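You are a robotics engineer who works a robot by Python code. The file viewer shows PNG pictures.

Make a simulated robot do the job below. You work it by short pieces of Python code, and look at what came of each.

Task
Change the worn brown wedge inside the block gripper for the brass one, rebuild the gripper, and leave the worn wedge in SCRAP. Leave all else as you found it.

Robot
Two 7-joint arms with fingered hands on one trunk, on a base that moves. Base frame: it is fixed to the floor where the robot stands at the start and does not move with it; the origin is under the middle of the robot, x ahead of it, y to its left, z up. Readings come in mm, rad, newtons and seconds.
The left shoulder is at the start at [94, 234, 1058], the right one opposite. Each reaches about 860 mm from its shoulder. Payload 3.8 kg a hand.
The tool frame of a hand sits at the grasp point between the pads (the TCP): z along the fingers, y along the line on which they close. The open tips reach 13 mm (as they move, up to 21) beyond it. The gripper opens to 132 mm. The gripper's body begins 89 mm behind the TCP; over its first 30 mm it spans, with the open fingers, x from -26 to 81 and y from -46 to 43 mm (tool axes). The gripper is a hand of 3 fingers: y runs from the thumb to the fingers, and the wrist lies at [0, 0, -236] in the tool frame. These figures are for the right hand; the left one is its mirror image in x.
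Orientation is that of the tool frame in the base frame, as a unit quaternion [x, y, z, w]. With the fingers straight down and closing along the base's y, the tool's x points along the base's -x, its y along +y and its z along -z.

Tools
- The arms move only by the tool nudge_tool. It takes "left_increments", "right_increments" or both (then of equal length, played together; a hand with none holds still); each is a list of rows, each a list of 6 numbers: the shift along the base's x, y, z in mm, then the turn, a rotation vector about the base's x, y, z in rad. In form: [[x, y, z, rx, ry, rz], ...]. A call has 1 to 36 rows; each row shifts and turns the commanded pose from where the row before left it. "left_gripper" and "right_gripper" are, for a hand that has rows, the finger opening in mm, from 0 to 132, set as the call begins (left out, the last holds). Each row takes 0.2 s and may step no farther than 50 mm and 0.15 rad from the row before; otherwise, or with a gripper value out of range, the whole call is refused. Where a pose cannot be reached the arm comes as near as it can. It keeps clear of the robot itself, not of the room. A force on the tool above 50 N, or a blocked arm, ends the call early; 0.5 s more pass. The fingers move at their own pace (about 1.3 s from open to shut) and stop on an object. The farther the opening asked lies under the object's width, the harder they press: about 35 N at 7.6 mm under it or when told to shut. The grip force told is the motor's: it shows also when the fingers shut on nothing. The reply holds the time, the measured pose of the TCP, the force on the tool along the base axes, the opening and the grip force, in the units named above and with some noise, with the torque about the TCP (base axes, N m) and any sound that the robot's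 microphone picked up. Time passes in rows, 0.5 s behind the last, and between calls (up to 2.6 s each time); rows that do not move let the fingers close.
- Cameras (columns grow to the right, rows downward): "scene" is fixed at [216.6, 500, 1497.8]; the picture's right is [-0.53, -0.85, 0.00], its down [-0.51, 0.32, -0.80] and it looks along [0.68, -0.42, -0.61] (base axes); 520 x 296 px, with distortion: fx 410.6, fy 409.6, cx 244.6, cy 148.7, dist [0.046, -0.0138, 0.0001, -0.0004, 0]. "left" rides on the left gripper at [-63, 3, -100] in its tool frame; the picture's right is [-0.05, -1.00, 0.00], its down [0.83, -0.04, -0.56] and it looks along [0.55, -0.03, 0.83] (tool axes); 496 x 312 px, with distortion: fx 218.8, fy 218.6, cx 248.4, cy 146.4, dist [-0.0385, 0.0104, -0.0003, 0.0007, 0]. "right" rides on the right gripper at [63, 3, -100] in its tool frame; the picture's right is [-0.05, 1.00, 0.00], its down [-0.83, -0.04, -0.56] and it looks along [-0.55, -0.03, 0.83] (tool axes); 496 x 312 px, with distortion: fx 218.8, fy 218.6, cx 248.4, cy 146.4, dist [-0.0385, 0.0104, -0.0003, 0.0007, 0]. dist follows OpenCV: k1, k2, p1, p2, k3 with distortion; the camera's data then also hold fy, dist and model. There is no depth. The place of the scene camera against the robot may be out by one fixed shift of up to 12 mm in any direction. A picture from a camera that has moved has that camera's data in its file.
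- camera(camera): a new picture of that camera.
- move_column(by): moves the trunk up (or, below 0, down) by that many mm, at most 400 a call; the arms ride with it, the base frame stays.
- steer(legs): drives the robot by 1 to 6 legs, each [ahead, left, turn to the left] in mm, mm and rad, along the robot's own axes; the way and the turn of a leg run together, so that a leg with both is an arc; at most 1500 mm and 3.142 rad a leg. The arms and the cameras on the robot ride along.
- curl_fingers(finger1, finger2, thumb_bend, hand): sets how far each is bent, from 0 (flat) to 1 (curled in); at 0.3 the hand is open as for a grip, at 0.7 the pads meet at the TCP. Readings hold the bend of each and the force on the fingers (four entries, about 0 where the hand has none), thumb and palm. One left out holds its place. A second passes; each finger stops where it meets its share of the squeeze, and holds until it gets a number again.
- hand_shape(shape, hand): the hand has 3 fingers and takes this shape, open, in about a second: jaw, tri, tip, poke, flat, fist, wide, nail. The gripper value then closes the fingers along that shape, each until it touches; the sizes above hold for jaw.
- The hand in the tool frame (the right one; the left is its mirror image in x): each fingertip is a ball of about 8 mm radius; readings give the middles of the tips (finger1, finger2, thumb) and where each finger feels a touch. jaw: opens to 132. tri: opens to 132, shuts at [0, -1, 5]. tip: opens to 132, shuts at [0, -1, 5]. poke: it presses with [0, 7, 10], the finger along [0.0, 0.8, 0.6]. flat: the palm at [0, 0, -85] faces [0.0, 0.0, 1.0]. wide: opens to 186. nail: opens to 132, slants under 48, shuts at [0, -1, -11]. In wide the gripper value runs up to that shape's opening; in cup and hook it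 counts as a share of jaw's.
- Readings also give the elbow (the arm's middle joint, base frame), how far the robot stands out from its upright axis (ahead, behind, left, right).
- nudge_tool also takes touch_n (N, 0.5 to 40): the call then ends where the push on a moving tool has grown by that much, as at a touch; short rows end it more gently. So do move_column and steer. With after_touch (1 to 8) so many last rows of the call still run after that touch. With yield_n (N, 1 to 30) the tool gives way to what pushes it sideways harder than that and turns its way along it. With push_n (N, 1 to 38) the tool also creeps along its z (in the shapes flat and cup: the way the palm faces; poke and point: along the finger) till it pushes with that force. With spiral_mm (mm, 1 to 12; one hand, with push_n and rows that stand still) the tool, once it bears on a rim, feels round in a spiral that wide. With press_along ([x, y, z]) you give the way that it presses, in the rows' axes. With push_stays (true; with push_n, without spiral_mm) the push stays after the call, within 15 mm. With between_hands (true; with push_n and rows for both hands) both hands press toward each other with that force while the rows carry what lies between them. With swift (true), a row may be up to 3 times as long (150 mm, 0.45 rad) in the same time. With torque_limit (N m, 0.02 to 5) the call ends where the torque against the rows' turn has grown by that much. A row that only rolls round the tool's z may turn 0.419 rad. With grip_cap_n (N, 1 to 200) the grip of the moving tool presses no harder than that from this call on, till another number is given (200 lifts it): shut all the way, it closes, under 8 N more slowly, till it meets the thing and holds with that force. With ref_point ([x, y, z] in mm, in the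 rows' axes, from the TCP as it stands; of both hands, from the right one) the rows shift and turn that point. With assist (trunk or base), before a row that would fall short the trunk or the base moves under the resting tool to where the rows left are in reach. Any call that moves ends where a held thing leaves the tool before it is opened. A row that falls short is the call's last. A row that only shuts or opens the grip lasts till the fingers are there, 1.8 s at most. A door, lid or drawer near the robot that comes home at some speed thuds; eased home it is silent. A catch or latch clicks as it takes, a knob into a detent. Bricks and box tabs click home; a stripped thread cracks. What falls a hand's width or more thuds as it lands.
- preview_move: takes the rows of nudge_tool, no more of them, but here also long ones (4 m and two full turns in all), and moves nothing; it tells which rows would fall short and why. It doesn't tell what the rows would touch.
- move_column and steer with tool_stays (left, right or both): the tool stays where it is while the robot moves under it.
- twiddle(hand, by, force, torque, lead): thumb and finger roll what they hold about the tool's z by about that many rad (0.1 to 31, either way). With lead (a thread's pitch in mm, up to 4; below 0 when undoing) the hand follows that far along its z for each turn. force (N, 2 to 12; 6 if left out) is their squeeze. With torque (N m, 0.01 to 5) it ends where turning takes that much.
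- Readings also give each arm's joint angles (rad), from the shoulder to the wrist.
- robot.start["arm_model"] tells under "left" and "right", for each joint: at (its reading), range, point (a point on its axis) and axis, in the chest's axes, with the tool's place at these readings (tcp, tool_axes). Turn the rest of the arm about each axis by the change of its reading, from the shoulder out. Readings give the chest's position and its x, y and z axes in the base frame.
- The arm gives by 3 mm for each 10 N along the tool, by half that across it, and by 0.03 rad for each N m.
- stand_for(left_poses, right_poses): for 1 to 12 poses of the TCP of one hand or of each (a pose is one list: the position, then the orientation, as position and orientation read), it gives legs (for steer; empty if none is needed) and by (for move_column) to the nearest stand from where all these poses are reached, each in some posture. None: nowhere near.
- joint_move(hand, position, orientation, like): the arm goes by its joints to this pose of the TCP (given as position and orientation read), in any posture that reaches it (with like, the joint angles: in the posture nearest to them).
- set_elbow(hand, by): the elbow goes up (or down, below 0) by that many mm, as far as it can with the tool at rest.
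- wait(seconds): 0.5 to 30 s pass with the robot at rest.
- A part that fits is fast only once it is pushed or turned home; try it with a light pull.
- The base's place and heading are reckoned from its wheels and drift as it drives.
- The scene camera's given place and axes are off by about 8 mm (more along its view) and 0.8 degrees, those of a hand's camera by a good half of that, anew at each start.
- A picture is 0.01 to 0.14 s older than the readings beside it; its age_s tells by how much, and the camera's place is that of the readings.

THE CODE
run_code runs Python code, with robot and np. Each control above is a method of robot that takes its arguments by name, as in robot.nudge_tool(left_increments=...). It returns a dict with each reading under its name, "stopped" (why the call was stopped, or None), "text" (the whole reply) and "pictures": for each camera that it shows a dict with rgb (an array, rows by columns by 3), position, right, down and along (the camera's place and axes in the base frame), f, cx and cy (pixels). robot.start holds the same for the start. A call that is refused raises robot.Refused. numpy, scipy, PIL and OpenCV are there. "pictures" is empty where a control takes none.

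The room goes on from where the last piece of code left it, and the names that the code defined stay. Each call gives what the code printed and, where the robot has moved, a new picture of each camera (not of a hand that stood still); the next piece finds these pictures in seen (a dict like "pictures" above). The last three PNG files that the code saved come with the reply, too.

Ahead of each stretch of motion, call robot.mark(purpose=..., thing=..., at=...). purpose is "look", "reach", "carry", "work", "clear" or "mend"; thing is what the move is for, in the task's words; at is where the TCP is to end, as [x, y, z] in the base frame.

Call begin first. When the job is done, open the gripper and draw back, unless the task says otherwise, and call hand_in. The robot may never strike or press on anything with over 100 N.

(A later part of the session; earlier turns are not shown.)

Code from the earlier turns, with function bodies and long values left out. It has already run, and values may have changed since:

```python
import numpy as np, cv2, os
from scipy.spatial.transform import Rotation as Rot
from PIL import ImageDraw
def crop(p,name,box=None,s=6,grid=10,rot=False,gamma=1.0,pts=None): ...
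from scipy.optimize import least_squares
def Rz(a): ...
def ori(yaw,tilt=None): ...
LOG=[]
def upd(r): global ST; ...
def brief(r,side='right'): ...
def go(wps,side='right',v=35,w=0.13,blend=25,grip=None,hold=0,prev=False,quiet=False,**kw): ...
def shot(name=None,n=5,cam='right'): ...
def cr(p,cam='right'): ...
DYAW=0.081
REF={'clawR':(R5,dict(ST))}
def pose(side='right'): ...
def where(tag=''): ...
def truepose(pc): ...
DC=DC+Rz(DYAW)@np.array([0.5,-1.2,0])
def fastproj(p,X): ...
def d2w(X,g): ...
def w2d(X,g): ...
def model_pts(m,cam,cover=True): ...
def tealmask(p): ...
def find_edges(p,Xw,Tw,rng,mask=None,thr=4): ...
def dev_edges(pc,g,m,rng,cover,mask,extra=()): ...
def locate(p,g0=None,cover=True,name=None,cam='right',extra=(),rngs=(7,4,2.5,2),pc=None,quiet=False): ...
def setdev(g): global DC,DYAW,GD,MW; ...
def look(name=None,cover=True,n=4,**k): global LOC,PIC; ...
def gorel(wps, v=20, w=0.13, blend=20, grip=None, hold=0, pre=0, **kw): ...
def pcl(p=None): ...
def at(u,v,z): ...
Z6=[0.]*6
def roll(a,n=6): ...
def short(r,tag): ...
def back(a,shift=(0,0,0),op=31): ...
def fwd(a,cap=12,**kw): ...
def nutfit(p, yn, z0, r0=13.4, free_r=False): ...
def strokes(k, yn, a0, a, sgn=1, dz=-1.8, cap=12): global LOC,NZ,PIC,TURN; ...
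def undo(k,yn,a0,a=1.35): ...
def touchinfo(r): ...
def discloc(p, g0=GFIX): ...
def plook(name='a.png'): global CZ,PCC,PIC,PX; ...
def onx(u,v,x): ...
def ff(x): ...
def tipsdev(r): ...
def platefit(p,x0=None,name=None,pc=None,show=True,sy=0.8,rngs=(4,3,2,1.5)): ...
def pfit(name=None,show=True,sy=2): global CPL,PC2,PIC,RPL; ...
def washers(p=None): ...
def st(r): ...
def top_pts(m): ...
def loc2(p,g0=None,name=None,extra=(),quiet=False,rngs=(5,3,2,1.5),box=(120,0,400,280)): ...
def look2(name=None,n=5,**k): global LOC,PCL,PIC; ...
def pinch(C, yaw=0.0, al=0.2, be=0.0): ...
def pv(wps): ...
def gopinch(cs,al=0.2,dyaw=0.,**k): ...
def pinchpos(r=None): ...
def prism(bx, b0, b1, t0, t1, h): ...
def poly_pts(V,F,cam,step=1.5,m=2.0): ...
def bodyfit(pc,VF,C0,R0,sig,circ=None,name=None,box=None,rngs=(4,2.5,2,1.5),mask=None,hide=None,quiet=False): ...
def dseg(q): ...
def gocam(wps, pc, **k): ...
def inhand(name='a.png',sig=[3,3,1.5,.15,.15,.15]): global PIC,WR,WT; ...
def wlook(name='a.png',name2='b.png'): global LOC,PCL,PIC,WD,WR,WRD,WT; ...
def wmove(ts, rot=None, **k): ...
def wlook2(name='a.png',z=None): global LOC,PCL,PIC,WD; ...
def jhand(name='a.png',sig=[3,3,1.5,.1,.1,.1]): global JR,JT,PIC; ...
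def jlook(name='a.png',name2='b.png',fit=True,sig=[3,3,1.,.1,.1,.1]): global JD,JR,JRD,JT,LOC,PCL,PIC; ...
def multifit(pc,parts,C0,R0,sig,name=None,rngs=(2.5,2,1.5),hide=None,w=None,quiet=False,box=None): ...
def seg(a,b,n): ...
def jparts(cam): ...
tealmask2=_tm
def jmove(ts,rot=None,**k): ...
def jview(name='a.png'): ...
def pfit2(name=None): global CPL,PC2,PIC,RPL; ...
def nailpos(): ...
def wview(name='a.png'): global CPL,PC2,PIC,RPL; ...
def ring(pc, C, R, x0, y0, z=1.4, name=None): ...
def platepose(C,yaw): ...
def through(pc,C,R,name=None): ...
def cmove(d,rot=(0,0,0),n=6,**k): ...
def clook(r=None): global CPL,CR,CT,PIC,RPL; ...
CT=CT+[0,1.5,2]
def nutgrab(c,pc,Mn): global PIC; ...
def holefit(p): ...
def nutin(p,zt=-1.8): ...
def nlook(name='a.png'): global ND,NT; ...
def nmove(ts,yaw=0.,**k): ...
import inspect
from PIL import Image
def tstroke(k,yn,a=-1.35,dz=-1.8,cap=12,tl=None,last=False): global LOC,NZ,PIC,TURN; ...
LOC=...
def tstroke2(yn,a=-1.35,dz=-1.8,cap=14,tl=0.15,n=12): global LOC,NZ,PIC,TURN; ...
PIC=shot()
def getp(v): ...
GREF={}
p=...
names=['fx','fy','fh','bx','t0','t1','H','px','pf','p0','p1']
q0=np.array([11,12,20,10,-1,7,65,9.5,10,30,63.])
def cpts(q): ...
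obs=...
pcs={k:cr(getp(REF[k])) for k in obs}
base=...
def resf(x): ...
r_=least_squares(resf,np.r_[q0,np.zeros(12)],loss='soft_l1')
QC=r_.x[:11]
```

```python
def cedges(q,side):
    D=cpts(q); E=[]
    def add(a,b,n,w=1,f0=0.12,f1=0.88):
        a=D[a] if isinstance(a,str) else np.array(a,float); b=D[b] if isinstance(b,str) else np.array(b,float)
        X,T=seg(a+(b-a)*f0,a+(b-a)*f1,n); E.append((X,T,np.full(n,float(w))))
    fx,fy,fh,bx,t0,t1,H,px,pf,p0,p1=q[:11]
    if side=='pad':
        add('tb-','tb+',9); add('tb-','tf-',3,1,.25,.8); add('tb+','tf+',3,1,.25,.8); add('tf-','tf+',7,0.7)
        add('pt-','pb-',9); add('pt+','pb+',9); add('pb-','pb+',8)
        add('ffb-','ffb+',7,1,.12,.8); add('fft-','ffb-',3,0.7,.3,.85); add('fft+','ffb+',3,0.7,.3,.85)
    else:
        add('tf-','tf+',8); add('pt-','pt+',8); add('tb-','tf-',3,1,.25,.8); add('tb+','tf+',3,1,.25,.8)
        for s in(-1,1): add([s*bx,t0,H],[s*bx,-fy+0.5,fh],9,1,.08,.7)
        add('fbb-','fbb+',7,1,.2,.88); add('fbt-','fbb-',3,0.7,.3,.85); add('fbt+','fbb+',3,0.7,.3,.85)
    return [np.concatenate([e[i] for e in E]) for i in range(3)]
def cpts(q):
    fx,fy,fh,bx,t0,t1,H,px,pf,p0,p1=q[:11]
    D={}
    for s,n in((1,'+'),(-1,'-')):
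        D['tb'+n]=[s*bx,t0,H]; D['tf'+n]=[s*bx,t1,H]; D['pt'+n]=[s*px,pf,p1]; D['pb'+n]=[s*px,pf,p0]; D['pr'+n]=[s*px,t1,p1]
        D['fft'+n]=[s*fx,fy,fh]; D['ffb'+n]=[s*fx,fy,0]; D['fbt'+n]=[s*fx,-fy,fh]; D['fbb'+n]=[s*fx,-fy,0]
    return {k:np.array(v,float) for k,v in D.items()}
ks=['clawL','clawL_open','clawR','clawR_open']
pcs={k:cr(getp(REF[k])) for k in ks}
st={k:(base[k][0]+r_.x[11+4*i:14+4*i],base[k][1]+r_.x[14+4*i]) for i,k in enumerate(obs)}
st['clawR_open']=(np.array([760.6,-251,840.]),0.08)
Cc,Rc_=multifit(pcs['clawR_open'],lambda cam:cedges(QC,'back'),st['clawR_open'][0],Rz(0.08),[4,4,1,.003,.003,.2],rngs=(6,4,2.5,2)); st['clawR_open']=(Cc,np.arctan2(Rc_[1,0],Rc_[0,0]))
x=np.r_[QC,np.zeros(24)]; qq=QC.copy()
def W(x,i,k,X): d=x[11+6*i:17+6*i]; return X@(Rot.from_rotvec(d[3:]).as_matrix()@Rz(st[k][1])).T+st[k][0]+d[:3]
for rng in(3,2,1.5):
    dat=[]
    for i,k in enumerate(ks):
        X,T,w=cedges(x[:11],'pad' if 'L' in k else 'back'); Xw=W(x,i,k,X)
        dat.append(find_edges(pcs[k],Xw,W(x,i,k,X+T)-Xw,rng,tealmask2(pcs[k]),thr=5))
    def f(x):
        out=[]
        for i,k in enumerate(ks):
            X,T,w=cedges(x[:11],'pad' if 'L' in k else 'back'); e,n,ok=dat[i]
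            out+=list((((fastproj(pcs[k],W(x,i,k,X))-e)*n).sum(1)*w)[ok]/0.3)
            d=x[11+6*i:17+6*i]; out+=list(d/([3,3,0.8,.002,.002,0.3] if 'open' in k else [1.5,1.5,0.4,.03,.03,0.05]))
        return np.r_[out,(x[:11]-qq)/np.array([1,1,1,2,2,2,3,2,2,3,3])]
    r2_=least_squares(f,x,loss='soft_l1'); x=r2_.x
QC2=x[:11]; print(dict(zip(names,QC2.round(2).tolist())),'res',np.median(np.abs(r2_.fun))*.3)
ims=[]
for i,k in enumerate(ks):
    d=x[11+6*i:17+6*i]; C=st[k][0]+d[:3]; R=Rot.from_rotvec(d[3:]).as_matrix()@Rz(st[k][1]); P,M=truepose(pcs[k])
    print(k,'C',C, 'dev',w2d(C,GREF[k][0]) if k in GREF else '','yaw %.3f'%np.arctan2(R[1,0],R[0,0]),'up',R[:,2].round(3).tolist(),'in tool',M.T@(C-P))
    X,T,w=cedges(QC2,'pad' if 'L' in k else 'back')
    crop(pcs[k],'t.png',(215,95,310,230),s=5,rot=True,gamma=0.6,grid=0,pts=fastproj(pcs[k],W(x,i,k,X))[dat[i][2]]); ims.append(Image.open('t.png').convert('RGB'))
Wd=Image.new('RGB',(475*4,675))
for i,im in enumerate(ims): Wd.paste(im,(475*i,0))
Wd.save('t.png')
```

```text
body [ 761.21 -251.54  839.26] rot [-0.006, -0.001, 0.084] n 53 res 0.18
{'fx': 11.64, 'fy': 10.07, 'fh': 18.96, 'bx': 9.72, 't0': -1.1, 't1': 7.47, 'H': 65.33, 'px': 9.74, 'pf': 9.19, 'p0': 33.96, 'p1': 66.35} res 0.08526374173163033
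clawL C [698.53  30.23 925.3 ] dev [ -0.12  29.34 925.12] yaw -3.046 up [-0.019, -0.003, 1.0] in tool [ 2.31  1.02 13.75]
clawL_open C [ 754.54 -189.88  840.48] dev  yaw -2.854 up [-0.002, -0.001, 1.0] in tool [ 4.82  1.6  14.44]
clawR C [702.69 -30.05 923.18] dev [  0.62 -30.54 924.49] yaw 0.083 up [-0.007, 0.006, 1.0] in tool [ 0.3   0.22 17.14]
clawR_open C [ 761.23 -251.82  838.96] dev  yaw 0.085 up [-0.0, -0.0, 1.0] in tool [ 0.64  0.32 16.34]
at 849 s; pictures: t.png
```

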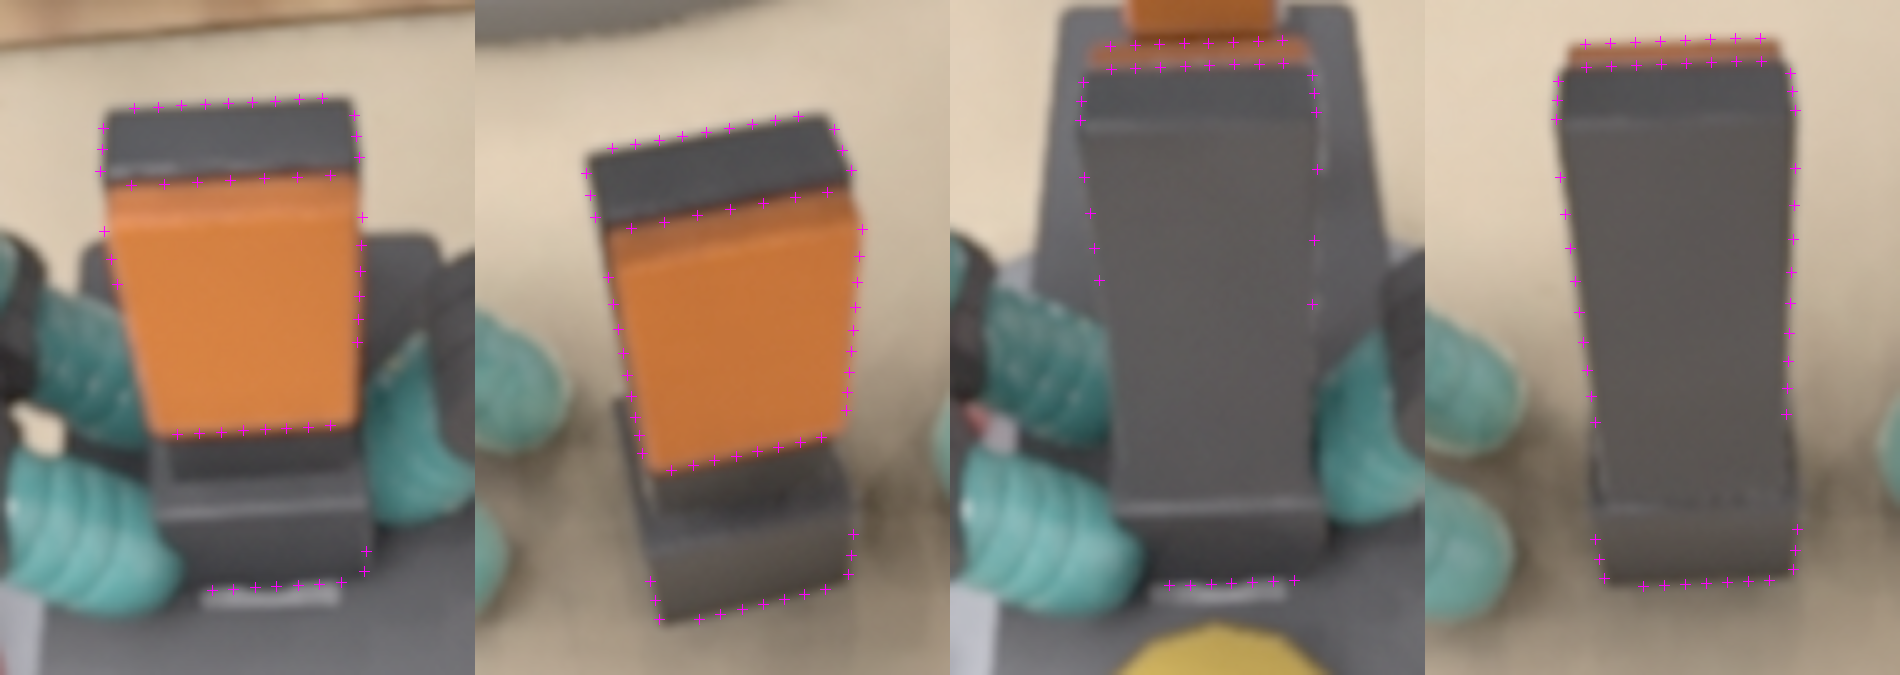

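```python
CL=np.array([754.5,-189.9,840.]); YL=0.288
P0,M0=pose(); Mc=ori(np.pi/2+YL)
robot.mark(purpose='clear',thing='left thumb nut',at=[692,63,975])
r=upd(robot.nudge_tool(right_increments=[Z6],right_gripper=46))
robot.mark(purpose='reach',thing='left claw',at=[754.5,-189.9,855])
r=go([(P0+[0,0,38],M0),(np.array([728,-80,978.]),ori(np.pi/2+0.15)),(np.r_[CL[:2],950.],Mc),(np.r_[CL[:2],882.],Mc)],v=32,blend=25)
def cfit(C0,R0,side,sig=(4,4,0.8,.003,.003,.2),name='a.png',rngs=(6,4,2.5,2,1.5),box=(205,70,315,230)):
    global PIC,PCC,CC,RC,CT,RT
    PIC=shot(); PCC=cr(PIC)
    CC,RC=multifit(PCC,lambda cam:cedges(QC2,side),C0,R0,sig,rngs=rngs,quiet=True)
    P,M=truepose(PCC); CT=M.T@(CC-P); RT=M.T@RC
    X,T,w=cedges(QC2,side); Xw=X@RC.T+CC; e,n,ok=find_edges(PCC,Xw,T@RC.T,1.5,tealmask2(PCC),thr=3)
    res=((fastproj(PCC,Xw)-e)*n).sum(1)[ok]
    print('claw',CC,'yaw %.3f'%np.arctan2(RC[1,0],RC[0,0]),'up',RC[:,2].round(3).tolist(),'in tool',CT,'tcp',P,'n',ok.sum(),'res %.2f'%np.median(np.abs(res)))
    if name: crop(PIC,name,box,s=6,rot=True,gamma=0.65,grid=0,pts=fastproj(PCC,Xw)[ok])
cfit(CL,Rz(np.pi+YL),'pad')
```

```text
t 853.9 stop None pos [ 751.6 -191.3  882.1] yaw,ry,rx [1.857, -0.002, -0.001] F [0.2, -0.1, -0.8] Tq [0.02, 0.03, 0.02] w 45.6 gf 0.1 ff [0.0, 0.0, 0.0, 0.0, 0.1, 0.1]
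   >> right joints allow a turn about the tool's z of: [5.411, -0.524]
   >> stops so far: 1, the hardest at 76 N
claw [ 752.94 -189.15  839.43] yaw -2.848 up [-0.001, 0.005, 1.0] in tool [-2.3  -1.63 42.15] tcp [ 751.98 -191.81  881.58] n 61 res 0.25
at 854 s; pictures: scene, right, a.png
```

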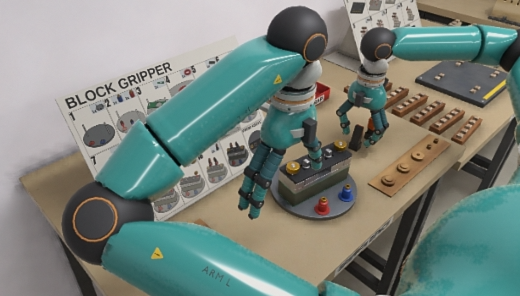

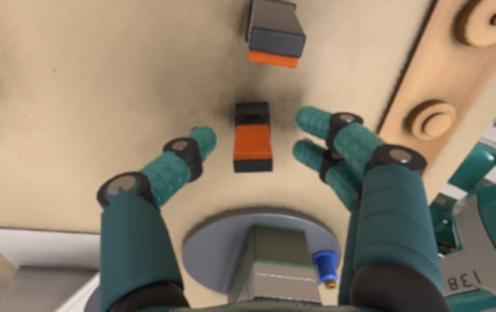

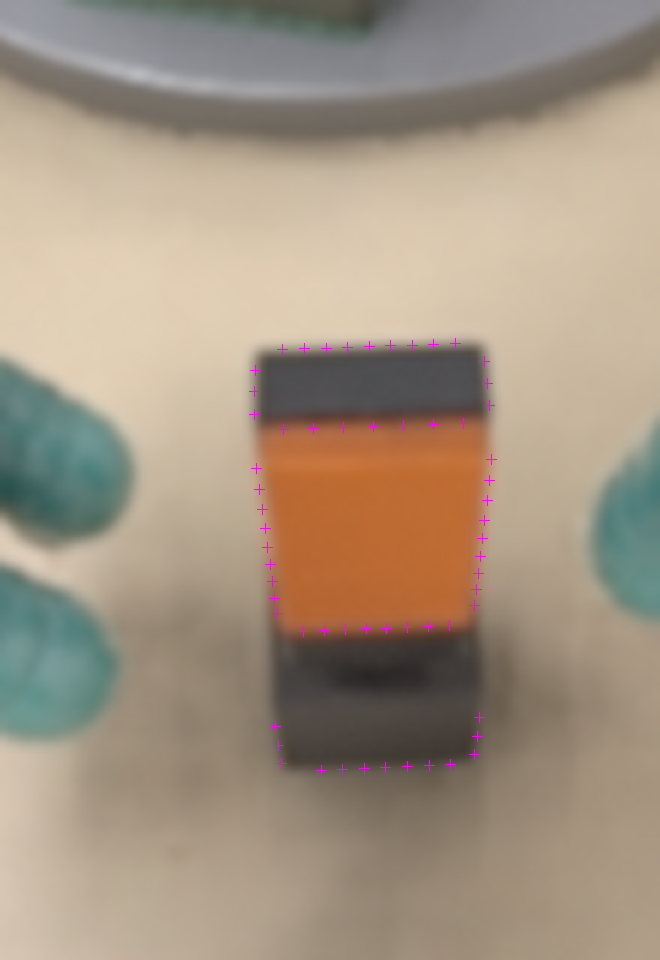

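```python
Mc=ori(np.pi/2+0.29)
r=gocam([(CC+[0,0,16.0]-Mc@[0.3,0.3,0],Mc)],PCC,v=8,touch_n=3,right_gripper=38)
cfit(CC,RC,'pad')
```

```text
t 855.3 stop None pos [ 753.  -186.6  854.6] yaw,ry,rx [1.867, -0.004, -0.001] F [-0.1, -0.6, 0.8] Tq [0.04, 0.05, -0.01] w 37.7 gf 0.1 ff [0.0, 1.4, 0.1, 0.0, 0.1, 0.0]
   >> right joints allow a turn about the tool's z of: [5.236, -0.524]
   >> stops so far: 1, the hardest at 76 N
claw [ 753.7  -189.53  838.99] yaw -2.854 up [-0.006, 0.007, 1.0] in tool [ 0.59  0.97 15.78] tcp [ 754.41 -188.69  854.78] n 61 res 0.17
at 855 s; pictures: scene, right, a.png
```

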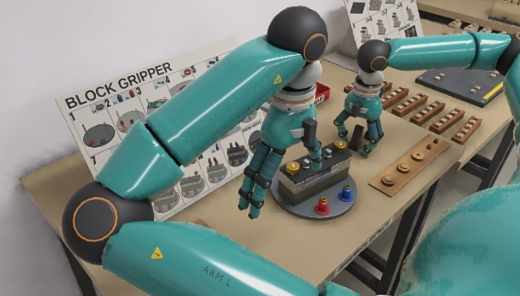

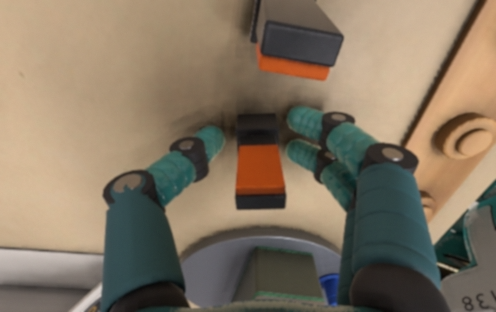

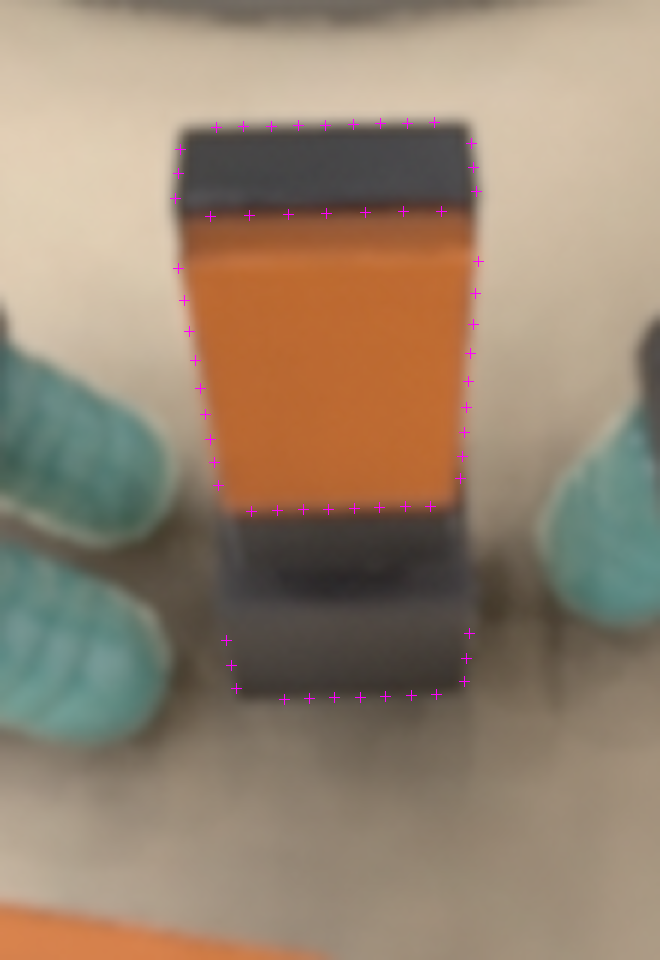

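```python
r=upd(robot.nudge_tool(right_increments=[[0,-0.2,1.2,0,0,0]]+[Z6]*7,right_gripper=0,grip_cap_n=25)); brief(r); print(r['right_fingertips'],r.get('right_touch'))
cfit(CC,RC,'pad',sig=(3,3,1,.03,.03,.1),rngs=(4,2.5,2,1.5))
```

```text
t 857.0 stop None pos [ 752.7 -186.7  854.7] yaw,ry,rx [1.867, -0.004, -0.001] F [0.5, 0.1, -0.1] Tq [-0.02, 0.01, -0.01] w 19.7 gf 17.8 ff [8.6, 8.8, 0.0, 0.0, 17.8, 0.0]
   >> right joints allow a turn about the tool's z of: [5.236, -0.524]
   >> stops so far: 1, the hardest at 76 N
[[12.5, 17.1, 4.9], [-11.9, 18.1, 4.2], [-0.7, -17.3, 2.8]] [[10.7, 11.2, 5.4], [-9.0, 13.1, 4.9], [0.2, -11.1, 3.4]]
claw [ 754.15 -189.75  839.81] yaw -2.805 up [-0.033, -0.002, 0.999] in tool [ 0.92  0.35 15.07] tcp [ 754.17 -188.77  854.88] n 53 res 0.17
at 857 s; pictures: scene, right, a.png
```

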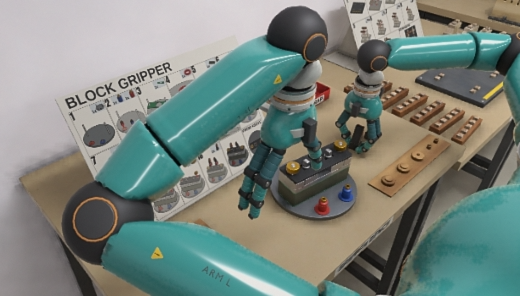

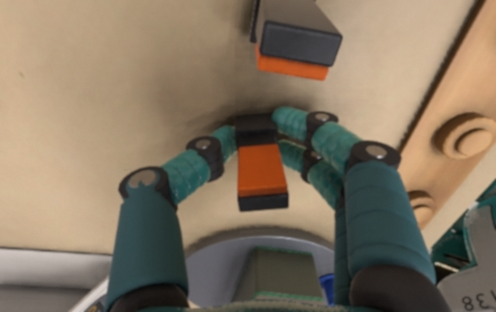

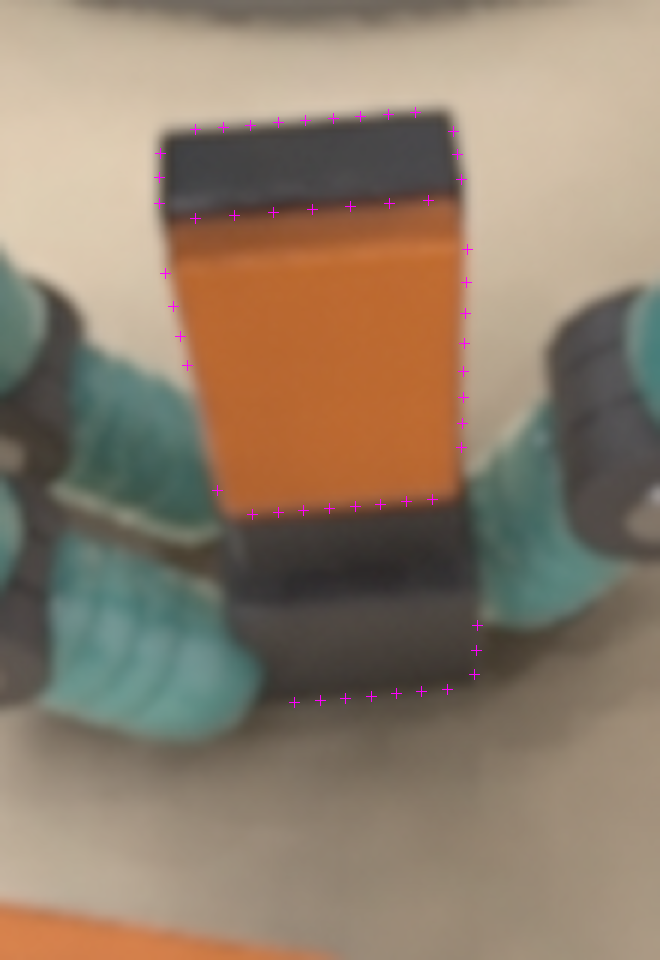

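```python
g=np.array([695.0,-2.6,0,0.025]); setdev(g)
def clawpose(xyz,g,flip):
    Rw=Rz(g[3]+(np.pi if flip else 0)); M=Rw@RT.T
    return d2w(np.array(xyz,float),g)-M@CT,M
Pt,Mt=clawpose((0,29.8,951),g,True); print(Pt,Rot.from_matrix(Mt@ori(np.pi/2+g[3]).T).as_rotvec())
robot.mark(purpose='carry',thing='left claw',at=[float(x) for x in Pt-[0,0,26]])
P0,M0=pose()
r=go([(P0+[0,0,60],M0),(np.array([735,-140,985.]),Mt),(Pt+[3,-25,22],Mt),(Pt,Mt)],v=28,blend=25)
def clook(side,name='a.png',sig=(1,1,0.7,.03,.03,.06),box=(205,70,315,230)):
    global LOC,CD,RD
    P,M=truepose(cr(shot(n=3)))
    cfit(P+M@CT,M@RT,side,sig=sig,rngs=(3,2,1.5),name=name,box=box)
    LOC=locate(PIC); setdev(LOC[0]); g=LOC[0]
    CD=w2d(CC,g); RD=Rz(-g[3]-(np.pi if side=='pad' else 0))@RC
    print('   claw in device',CD,'yaw %.3f'%np.arctan2(RD[1,0],RD[0,0]),'up',(Rz(-g[3])@RC)[:,2].round(3).tolist())
clook('pad')
crop(PIC,'b.png',(130,0,390,260),s=4,rot=True,gamma=0.7)
```

```text
[695.06  27.98 966.06] [ 0.01  0.03 -0.04]
t 860.2 stop None pos [694.5  26.5 965.6] yaw,ry,rx [1.548, 0.032, 0.007] F [-0.2, -1.0, 0.0] Tq [-0.01, 0.0, 0.01] w 19.4 gf 18.0 ff [8.2, 7.9, 0.0, 0.1, 16.2, 0.0]
   >> right joints allow a turn about the tool's z of: [4.887, -1.396]
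   >> stops so far: 1, the hardest at 76 N
claw [698.19  25.32 951.59] yaw -3.124 up [-0.005, -0.003, 1.0] in tool [ 0.78 -0.32 15.13] tcp [698.43  26.03 966.73] n 47 res 0.22
device [696.612, -3.352, 0.618, 0.028] n [37, 36, 2, 0] med res 0.21 | TCP in device [  2.64  29.32 966.12] rot [0.004, 0.036, -0.05]
   claw in device [  2.39  28.62 950.98] yaw -0.010 up [-0.005, -0.003, 1.0]
at 860 s; pictures: scene, right, a.png, b.png
```

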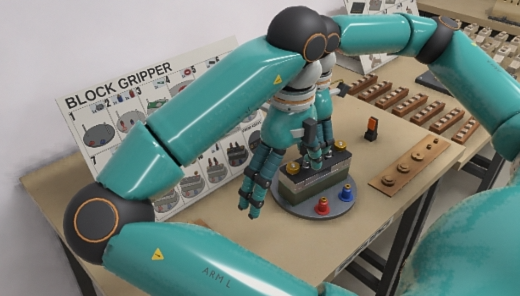

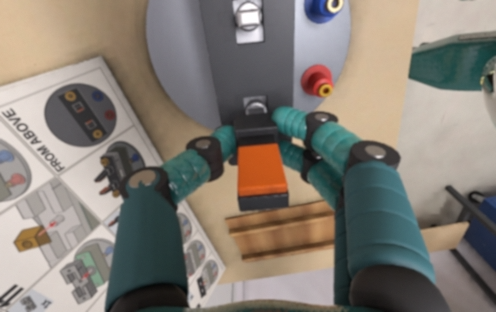

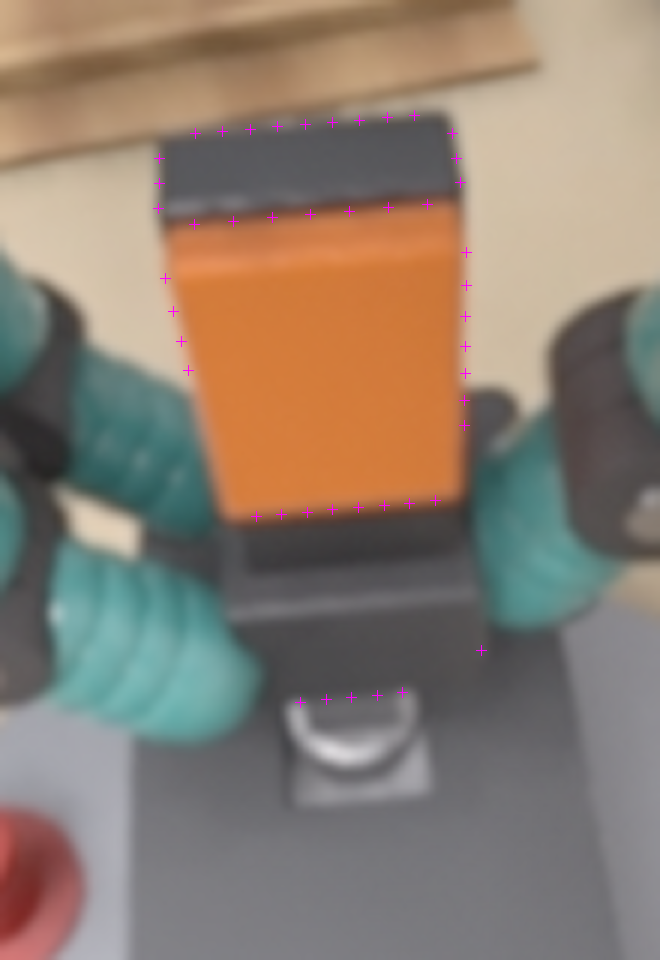

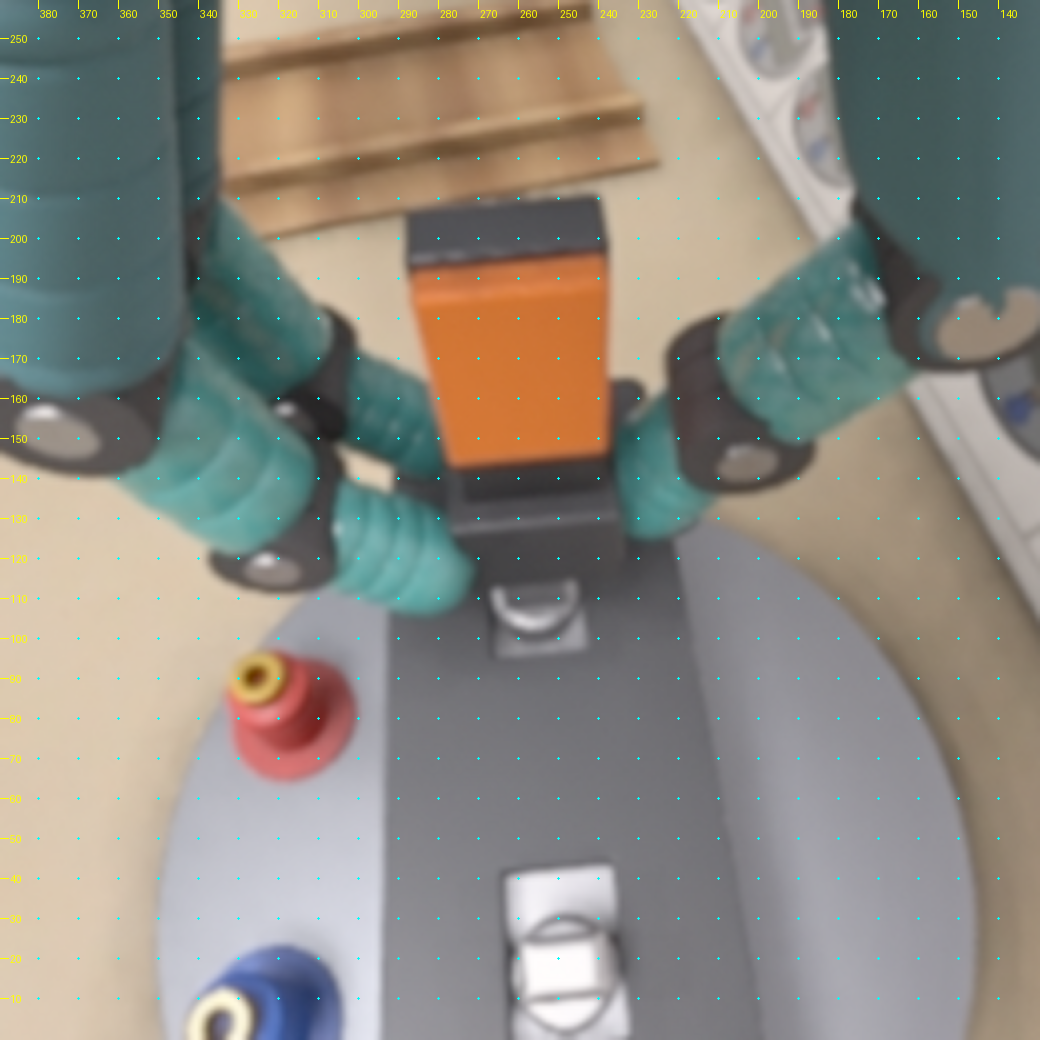

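```python
def rectv(p,g,z,yr,xr=(-16,16),s=16):
    pc=cr(p); xs=np.arange(xr[1],xr[0],-1/s); ys=np.arange(yr[1],yr[0],-1/s)
    XX,YY=np.meshgrid(xs,ys,indexing='ij'); X=d2w(np.stack([XX.ravel(),YY.ravel(),np.full(XX.size,z)],1),g); uv=fastproj(pc,X).astype(np.float32)
    im=cv2.remap(p['rgb'],uv[:,0].reshape(XX.shape),uv[:,1].reshape(XX.shape),cv2.INTER_CUBIC); im=(255*(im/255.)**0.8).astype(np.uint8)
    im=Image.fromarray(im); d=ImageDraw.Draw(im)
    for x in range(int(xr[0]),int(xr[1])+1):
        for y in range(int(yr[0]),int(yr[1])+1):
            if x%2==0 and y%2==0:
                px,py=(yr[1]-y)*s,(xr[1]-x)*s; d.ellipse([px-1,py-1,px+1,py+1],fill=(255,0,0) if x==0 or y%10==0 else (0,200,255))
    for y in range(int(yr[0]),int(yr[1])+1):
        if y%4==0: d.text(((yr[1]-y)*s-5,2),str(y),fill=(255,255,0))
    return im
pL,LL=REF['nutL_tight2']; pR,LR=REF['nutR_tight2']
ims=[rectv(pL,LL[0],939,(14,46)),rectv(PIC,LOC[0],925,(14,46)),rectv(pL,LL[0],925,(14,46)),rectv(PIC,LOC[0],939,(-48,-16)),rectv(pR,LR[0],939,(-48,-16)),rectv(PIC,LOC[0],925,(-48,-16))]
Wd=Image.new('RGB',(512*3,1024))
for i,im in enumerate(ims): Wd.paste(im,(512*(i%3),512*(i//3)))
Wd.save('a.png')
```

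```text
at 860 s; pictures: a.png
```

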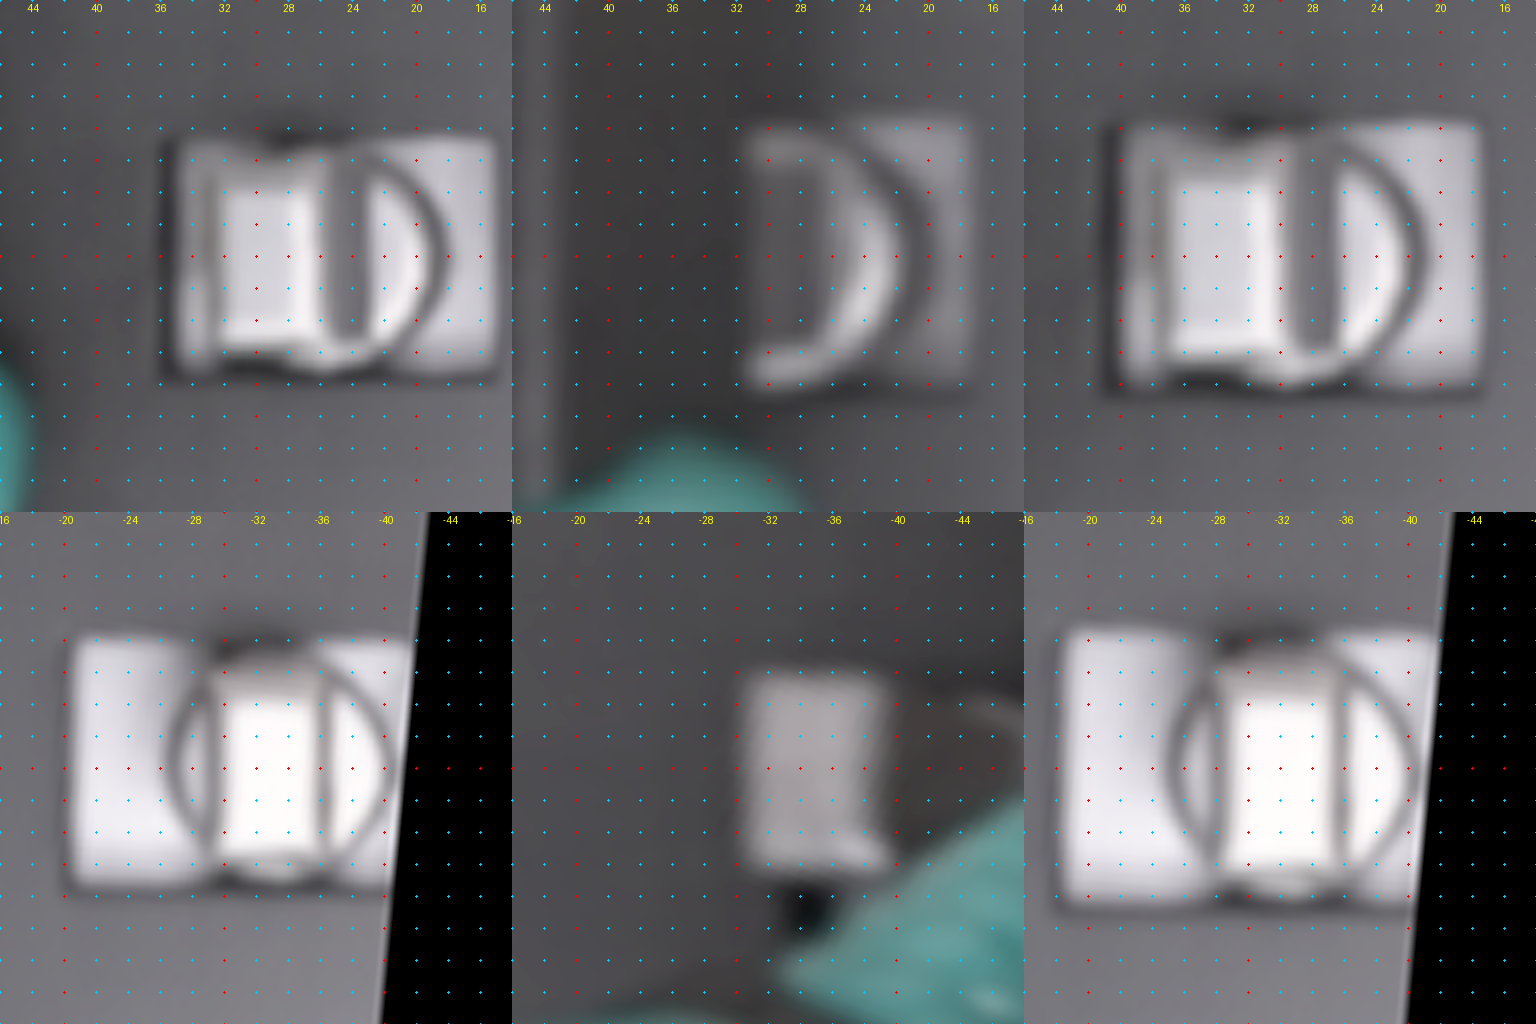

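```python
def cmove(xyzs,flip,**k):
    g,P,M=LOC; W=[]
    for xyz in xyzs:
        Pt,Mt=clawpose(xyz,g,flip); W.append((w2d(Pt,g),Mt))
    return gorel(W,**k)
r=cmove([(0,29.6,942)],True,v=4,touch_n=3)
clook('pad')
```

```text
t 861.2 stop None pos [692.7  29.4 958.1] yaw,ry,rx [1.559, 0.035, 0.007] F [-0.3, -1.0, -0.1] Tq [0.02, -0.01, -0.02] w 19.4 gf 17.4 ff [8.2, 7.9, 0.1, 0.1, 16.3, 0.1]
   >> right joints allow a turn about the tool's z of: [4.887, -1.396]
   >> stops so far: 1, the hardest at 76 N
claw [695.    26.7  942.43] yaw -3.121 up [-0.011, -0.002, 1.0] in tool [ 0.98 -0.63 15.14] tcp [694.89  27.58 957.59] n 46 res 0.25
device [695.227, -3.195, -0.245, 0.029] n [38, 36, 1, 0] med res 0.14 | TCP in device [  0.56  30.78 957.84] rot [0.007, 0.034, -0.042]
   claw in device [  0.64  29.89 942.68] yaw -0.009 up [-0.011, -0.001, 1.0]
at 861 s; pictures: scene, right, a.png
```

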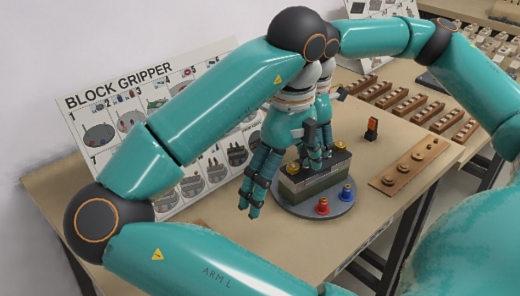

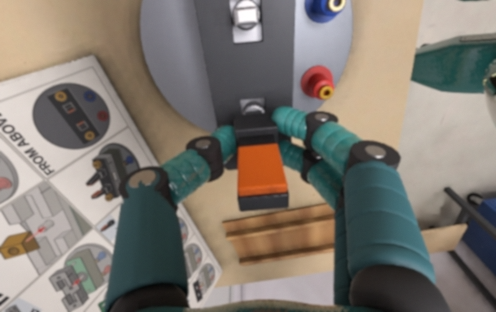

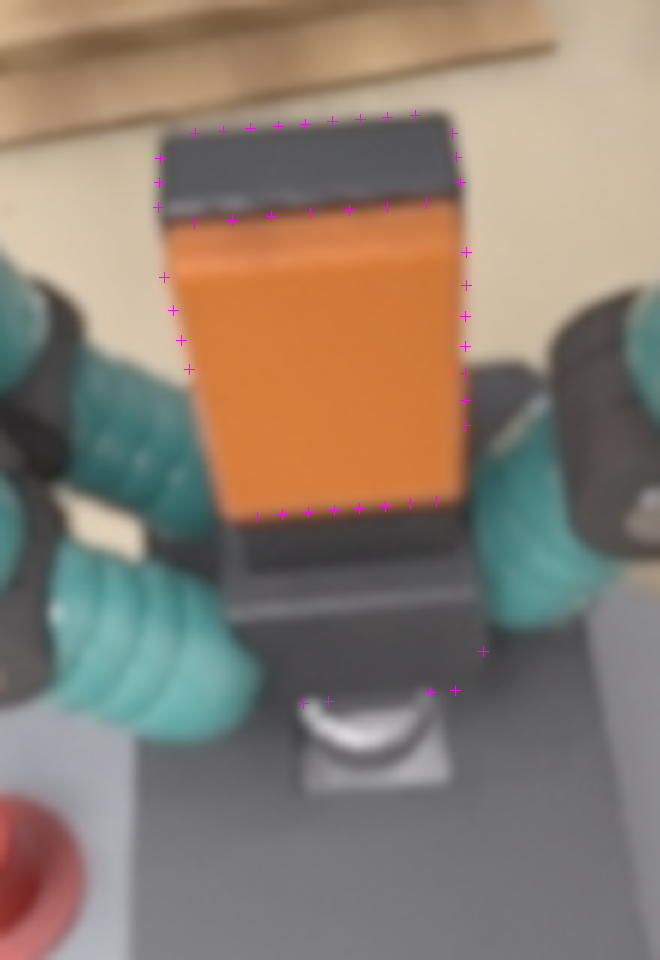

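```python
CT=np.array([0.9,0.1,15.1])
r=upd(robot.nudge_tool(right_increments=[[-0.1,-0.2,-1.5,0,0,0]]+[[0,0,-2,0,0,0]]*9,touch_n=5)); brief(r)
clook('pad',sig=(0.7,0.5,0.7,.03,.03,.06))
```

```text
t 863.7 stop None pos [692.6  29.9 940.9] yaw,ry,rx [1.559, 0.034, 0.009] F [0.6, 0.1, 2.7] Tq [0.0, 0.02, 0.02] w 19.4 gf 24.5 ff [9.1, 8.7, 0.1, 0.1, 18.4, 0.1]
   >> right joints allow a turn about the tool's z of: [4.712, -1.396]
   >> stops so far: 1, the hardest at 76 N
claw [695.24  27.17 926.19] yaw -3.104 up [0.017, -0.0, 1.0] in tool [ 1.34 -0.5  14.45] tcp [695.23  28.39 940.66] n 48 res 0.18
device [696.163, -2.883, 0.535, 0.03] n [36, 33, 2, 0] med res 0.16 | TCP in device [ -0.01  31.28 940.12] rot [0.008, 0.033, -0.043]
   claw in device [ -0.04  30.06 925.66] yaw 0.008 up [0.017, -0.001, 1.0]
at 864 s; pictures: scene, right, a.png
```

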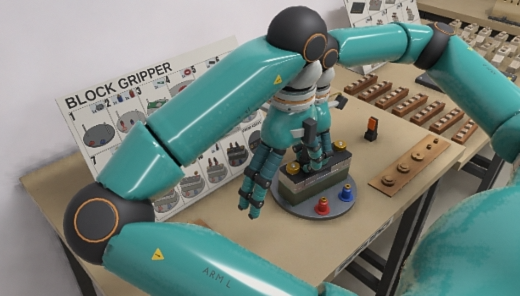

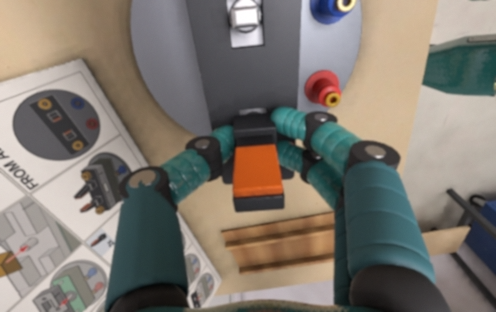

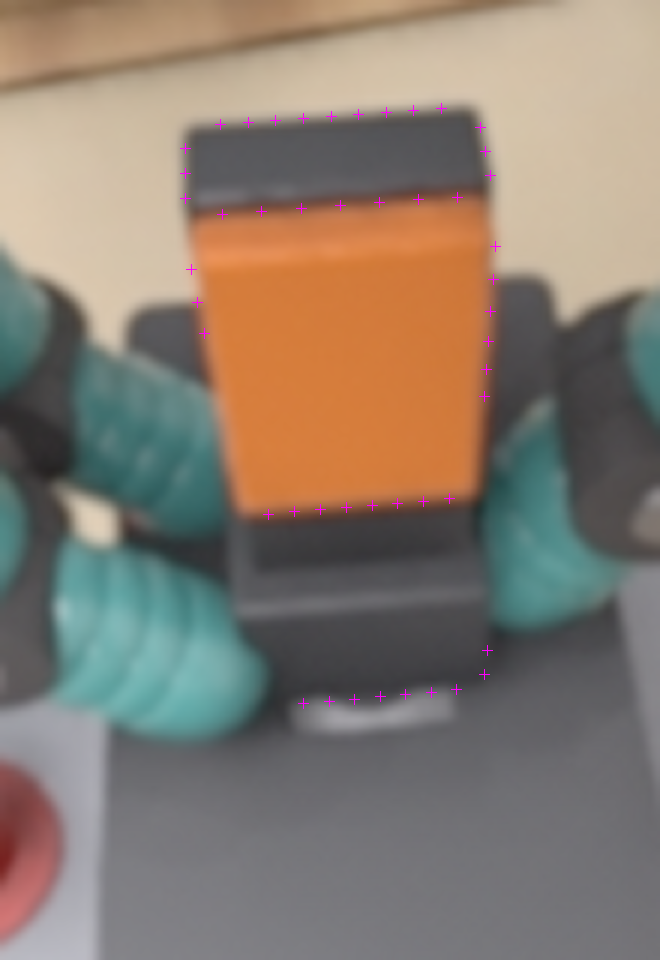

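```python
robot.mark(purpose='work',thing='left claw',at=[693,30,939])
r=upd(robot.nudge_tool(right_increments=[[0,0,-1.5,0,0,0]]*10,touch_n=16)); brief(r); print(r['right_fingertips'],r.get('right_touch'))
clook('pad',sig=(0.7,0.5,1,.03,.03,.06))
```

```text
t 865.7 stop stopped in row 7 (right hand): the force on the tool changed by as much as was asked; the commanded pose now lies on the row's line, as far along as the tool got pos [696.2  31.3 937.9] yaw,ry,rx [1.554, 0.027, 0.01] F [5.3, 1.8, 0.8] Tq [-0.06, 0.12, -0.12] w 14.8 gf 24.8 ff [11.1, 0.3, 0.0, 0.0, 14.9, 0.0]
   >> right joints allow a turn about the tool's z of: [4.712, -1.396]
   >> heard: snap
   >> stops so far: 1, the hardest at 76 N
   >> stopped in row 7 (right hand): the force on the tool changed by as much as was asked; the commanded pose now lies on the row's line, as far along as the tool got
[[11.7, 18.3, 4.8], [-11.5, -0.9, -2.0], [0.0, -11.6, 0.9]] [[10.8, 16.3, 5.3], None, [-0.9, -8.3, 0.9]]
claw [695.7   24.87 928.74] yaw -2.987 up [0.015, 0.001, 1.0] in tool [ 5.06  2.33 10.71] tcp [698.44  29.78 939.42] n 29 res 0.21
device [694.9, -3.237, 1.049, 0.027] n [39, 38, 2, 0] med res 0.14 | TCP in device [  4.44  32.9  938.37] rot [0.009, 0.028, -0.047]
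   claw in device [  1.57  28.07 927.69] yaw 0.127 up [0.015, 0.001, 1.0]
at 866 s; pictures: scene, right, a.png
```

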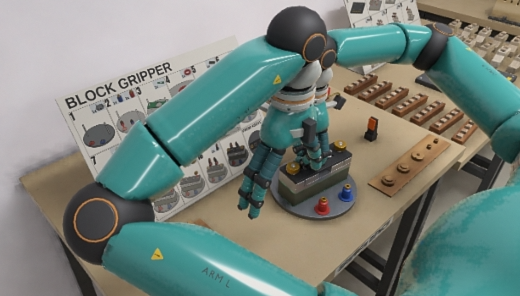

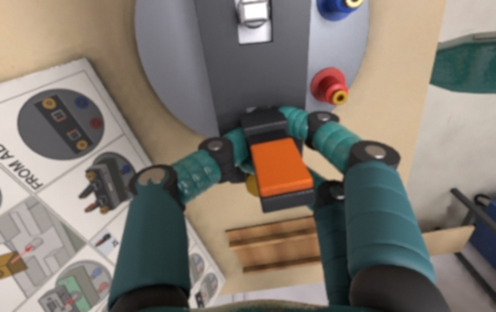

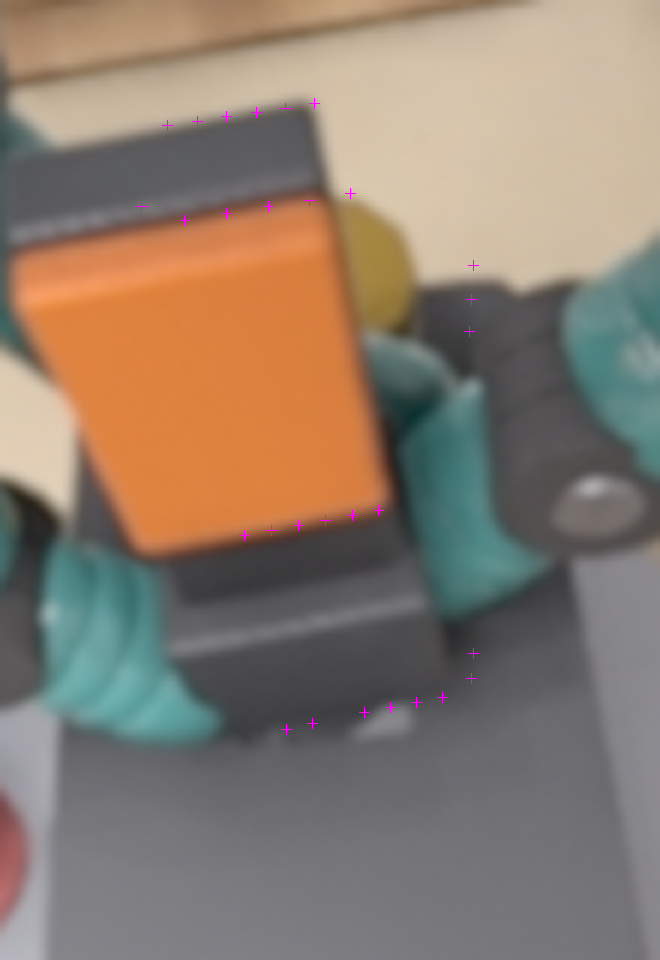

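```python
print(LOG[-1]['text'][-900:])
pc=cr(PIC); g=LOC[0]
def uv_(x,y): return (315-x/6-.5,230-y/6-.5)
ob=[('tb-',315,103),('tf-',330,192),('pt-',335,245),('pb-',392,505),('pb+',140,558),('pt+',10,308),('fft+',168,650),('fft-',432,600),('ffb-',447,695),('tb+',5,152)]
D=cpts(QC); 
def f(x):
    R=Rot.from_rotvec(x[3:]).as_matrix()@Rz(np.pi+g[3]); X=np.array([D[o[0]] for o in ob])@R.T+d2w(np.array([0,29.7,925])+x[:3],g)
    return np.r_[((fastproj(pc,X)-np.array([uv_(*o[1:]) for o in ob]))/0.7).ravel(),x[:3]/4]
rr=least_squares(f,np.zeros(6),loss='soft_l1'); print(rr.x.round(3),np.abs(rr.fun).round(1))
R=Rot.from_rotvec(rr.x[3:]).as_matrix()@Rz(np.pi+g[3]); cfit(d2w(np.array([0,29.7,925])+rr.x[:3],g),R,'pad',sig=(2,2,2,.05,.05,.05),rngs=(2.5,2,1.5),box=(215,70,335,230)); print(w2d(CC,g))
s=shot(cam='scene'); crop(s,'b.png',(265,110,355,200),s=11,grid=0)
```

```text
gripper_force: 24.8
right_shape: tip
right_bend: [0.64, 0.76, 0.66]
right_finger forces: [11.1, 0.3, 0.0, 0.0, 14.9, 0.0]
right_fingertips: [[11.7, 18.3, 4.8], [-11.5, -0.9, -2.0], [0.0, -11.6, 0.9]]
right_touch: [[10.8, 16.3, 5.3], -, [-0.9, -8.3, 0.9]]
right_joint angles: [2.154, 0.929, -1.166, 1.843, 1.845, -1.716, -1.536]
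right_elbow: [676.0, -263.6, 1119.8]
right joints allow a turn about the tool's z of: [4.712, -1.396]
trunk travel left (down, up): [-346.0, 135.0]
robot x, y, heading: [239.1, 15.9, 0.153]
stands out: [516.0, 280.0, 451.0, 406.0]
chest position: [285.9, 25.8, 1045.0]
chest axes: [[0.8609, 0.1326, -0.4912], [-0.1524, 0.9883, -0.0003], [0.4854, 0.0752, 0.871]]
heard: snap
stops so far: 1, the hardest at 76 N
stopped in row 7 (right hand): the force on the tool changed by as much as was asked; the commanded pose now lies on the row's line, as far along as the tool got
[-0.36 -0.65  3.12  0.03 -0.08  0.06] [0.  0.1 0.1 1.2 0.2 0.3 0.9 2.  0.6 0.1 0.1 0.6 1.3 0.1 0.5 0.3 0.3 1.1 0.2 1.7 0.1 0.2 0.8]
claw [694.31  24.44 929.27] yaw -3.061 up [-0.089, -0.017, 0.996] in tool [ 5.49  3.74 10.21] tcp [698.43  29.76 939.41] n 46 res 0.22
[  0.16  27.69 928.22]
at 866 s; pictures: a.png, b.png
```

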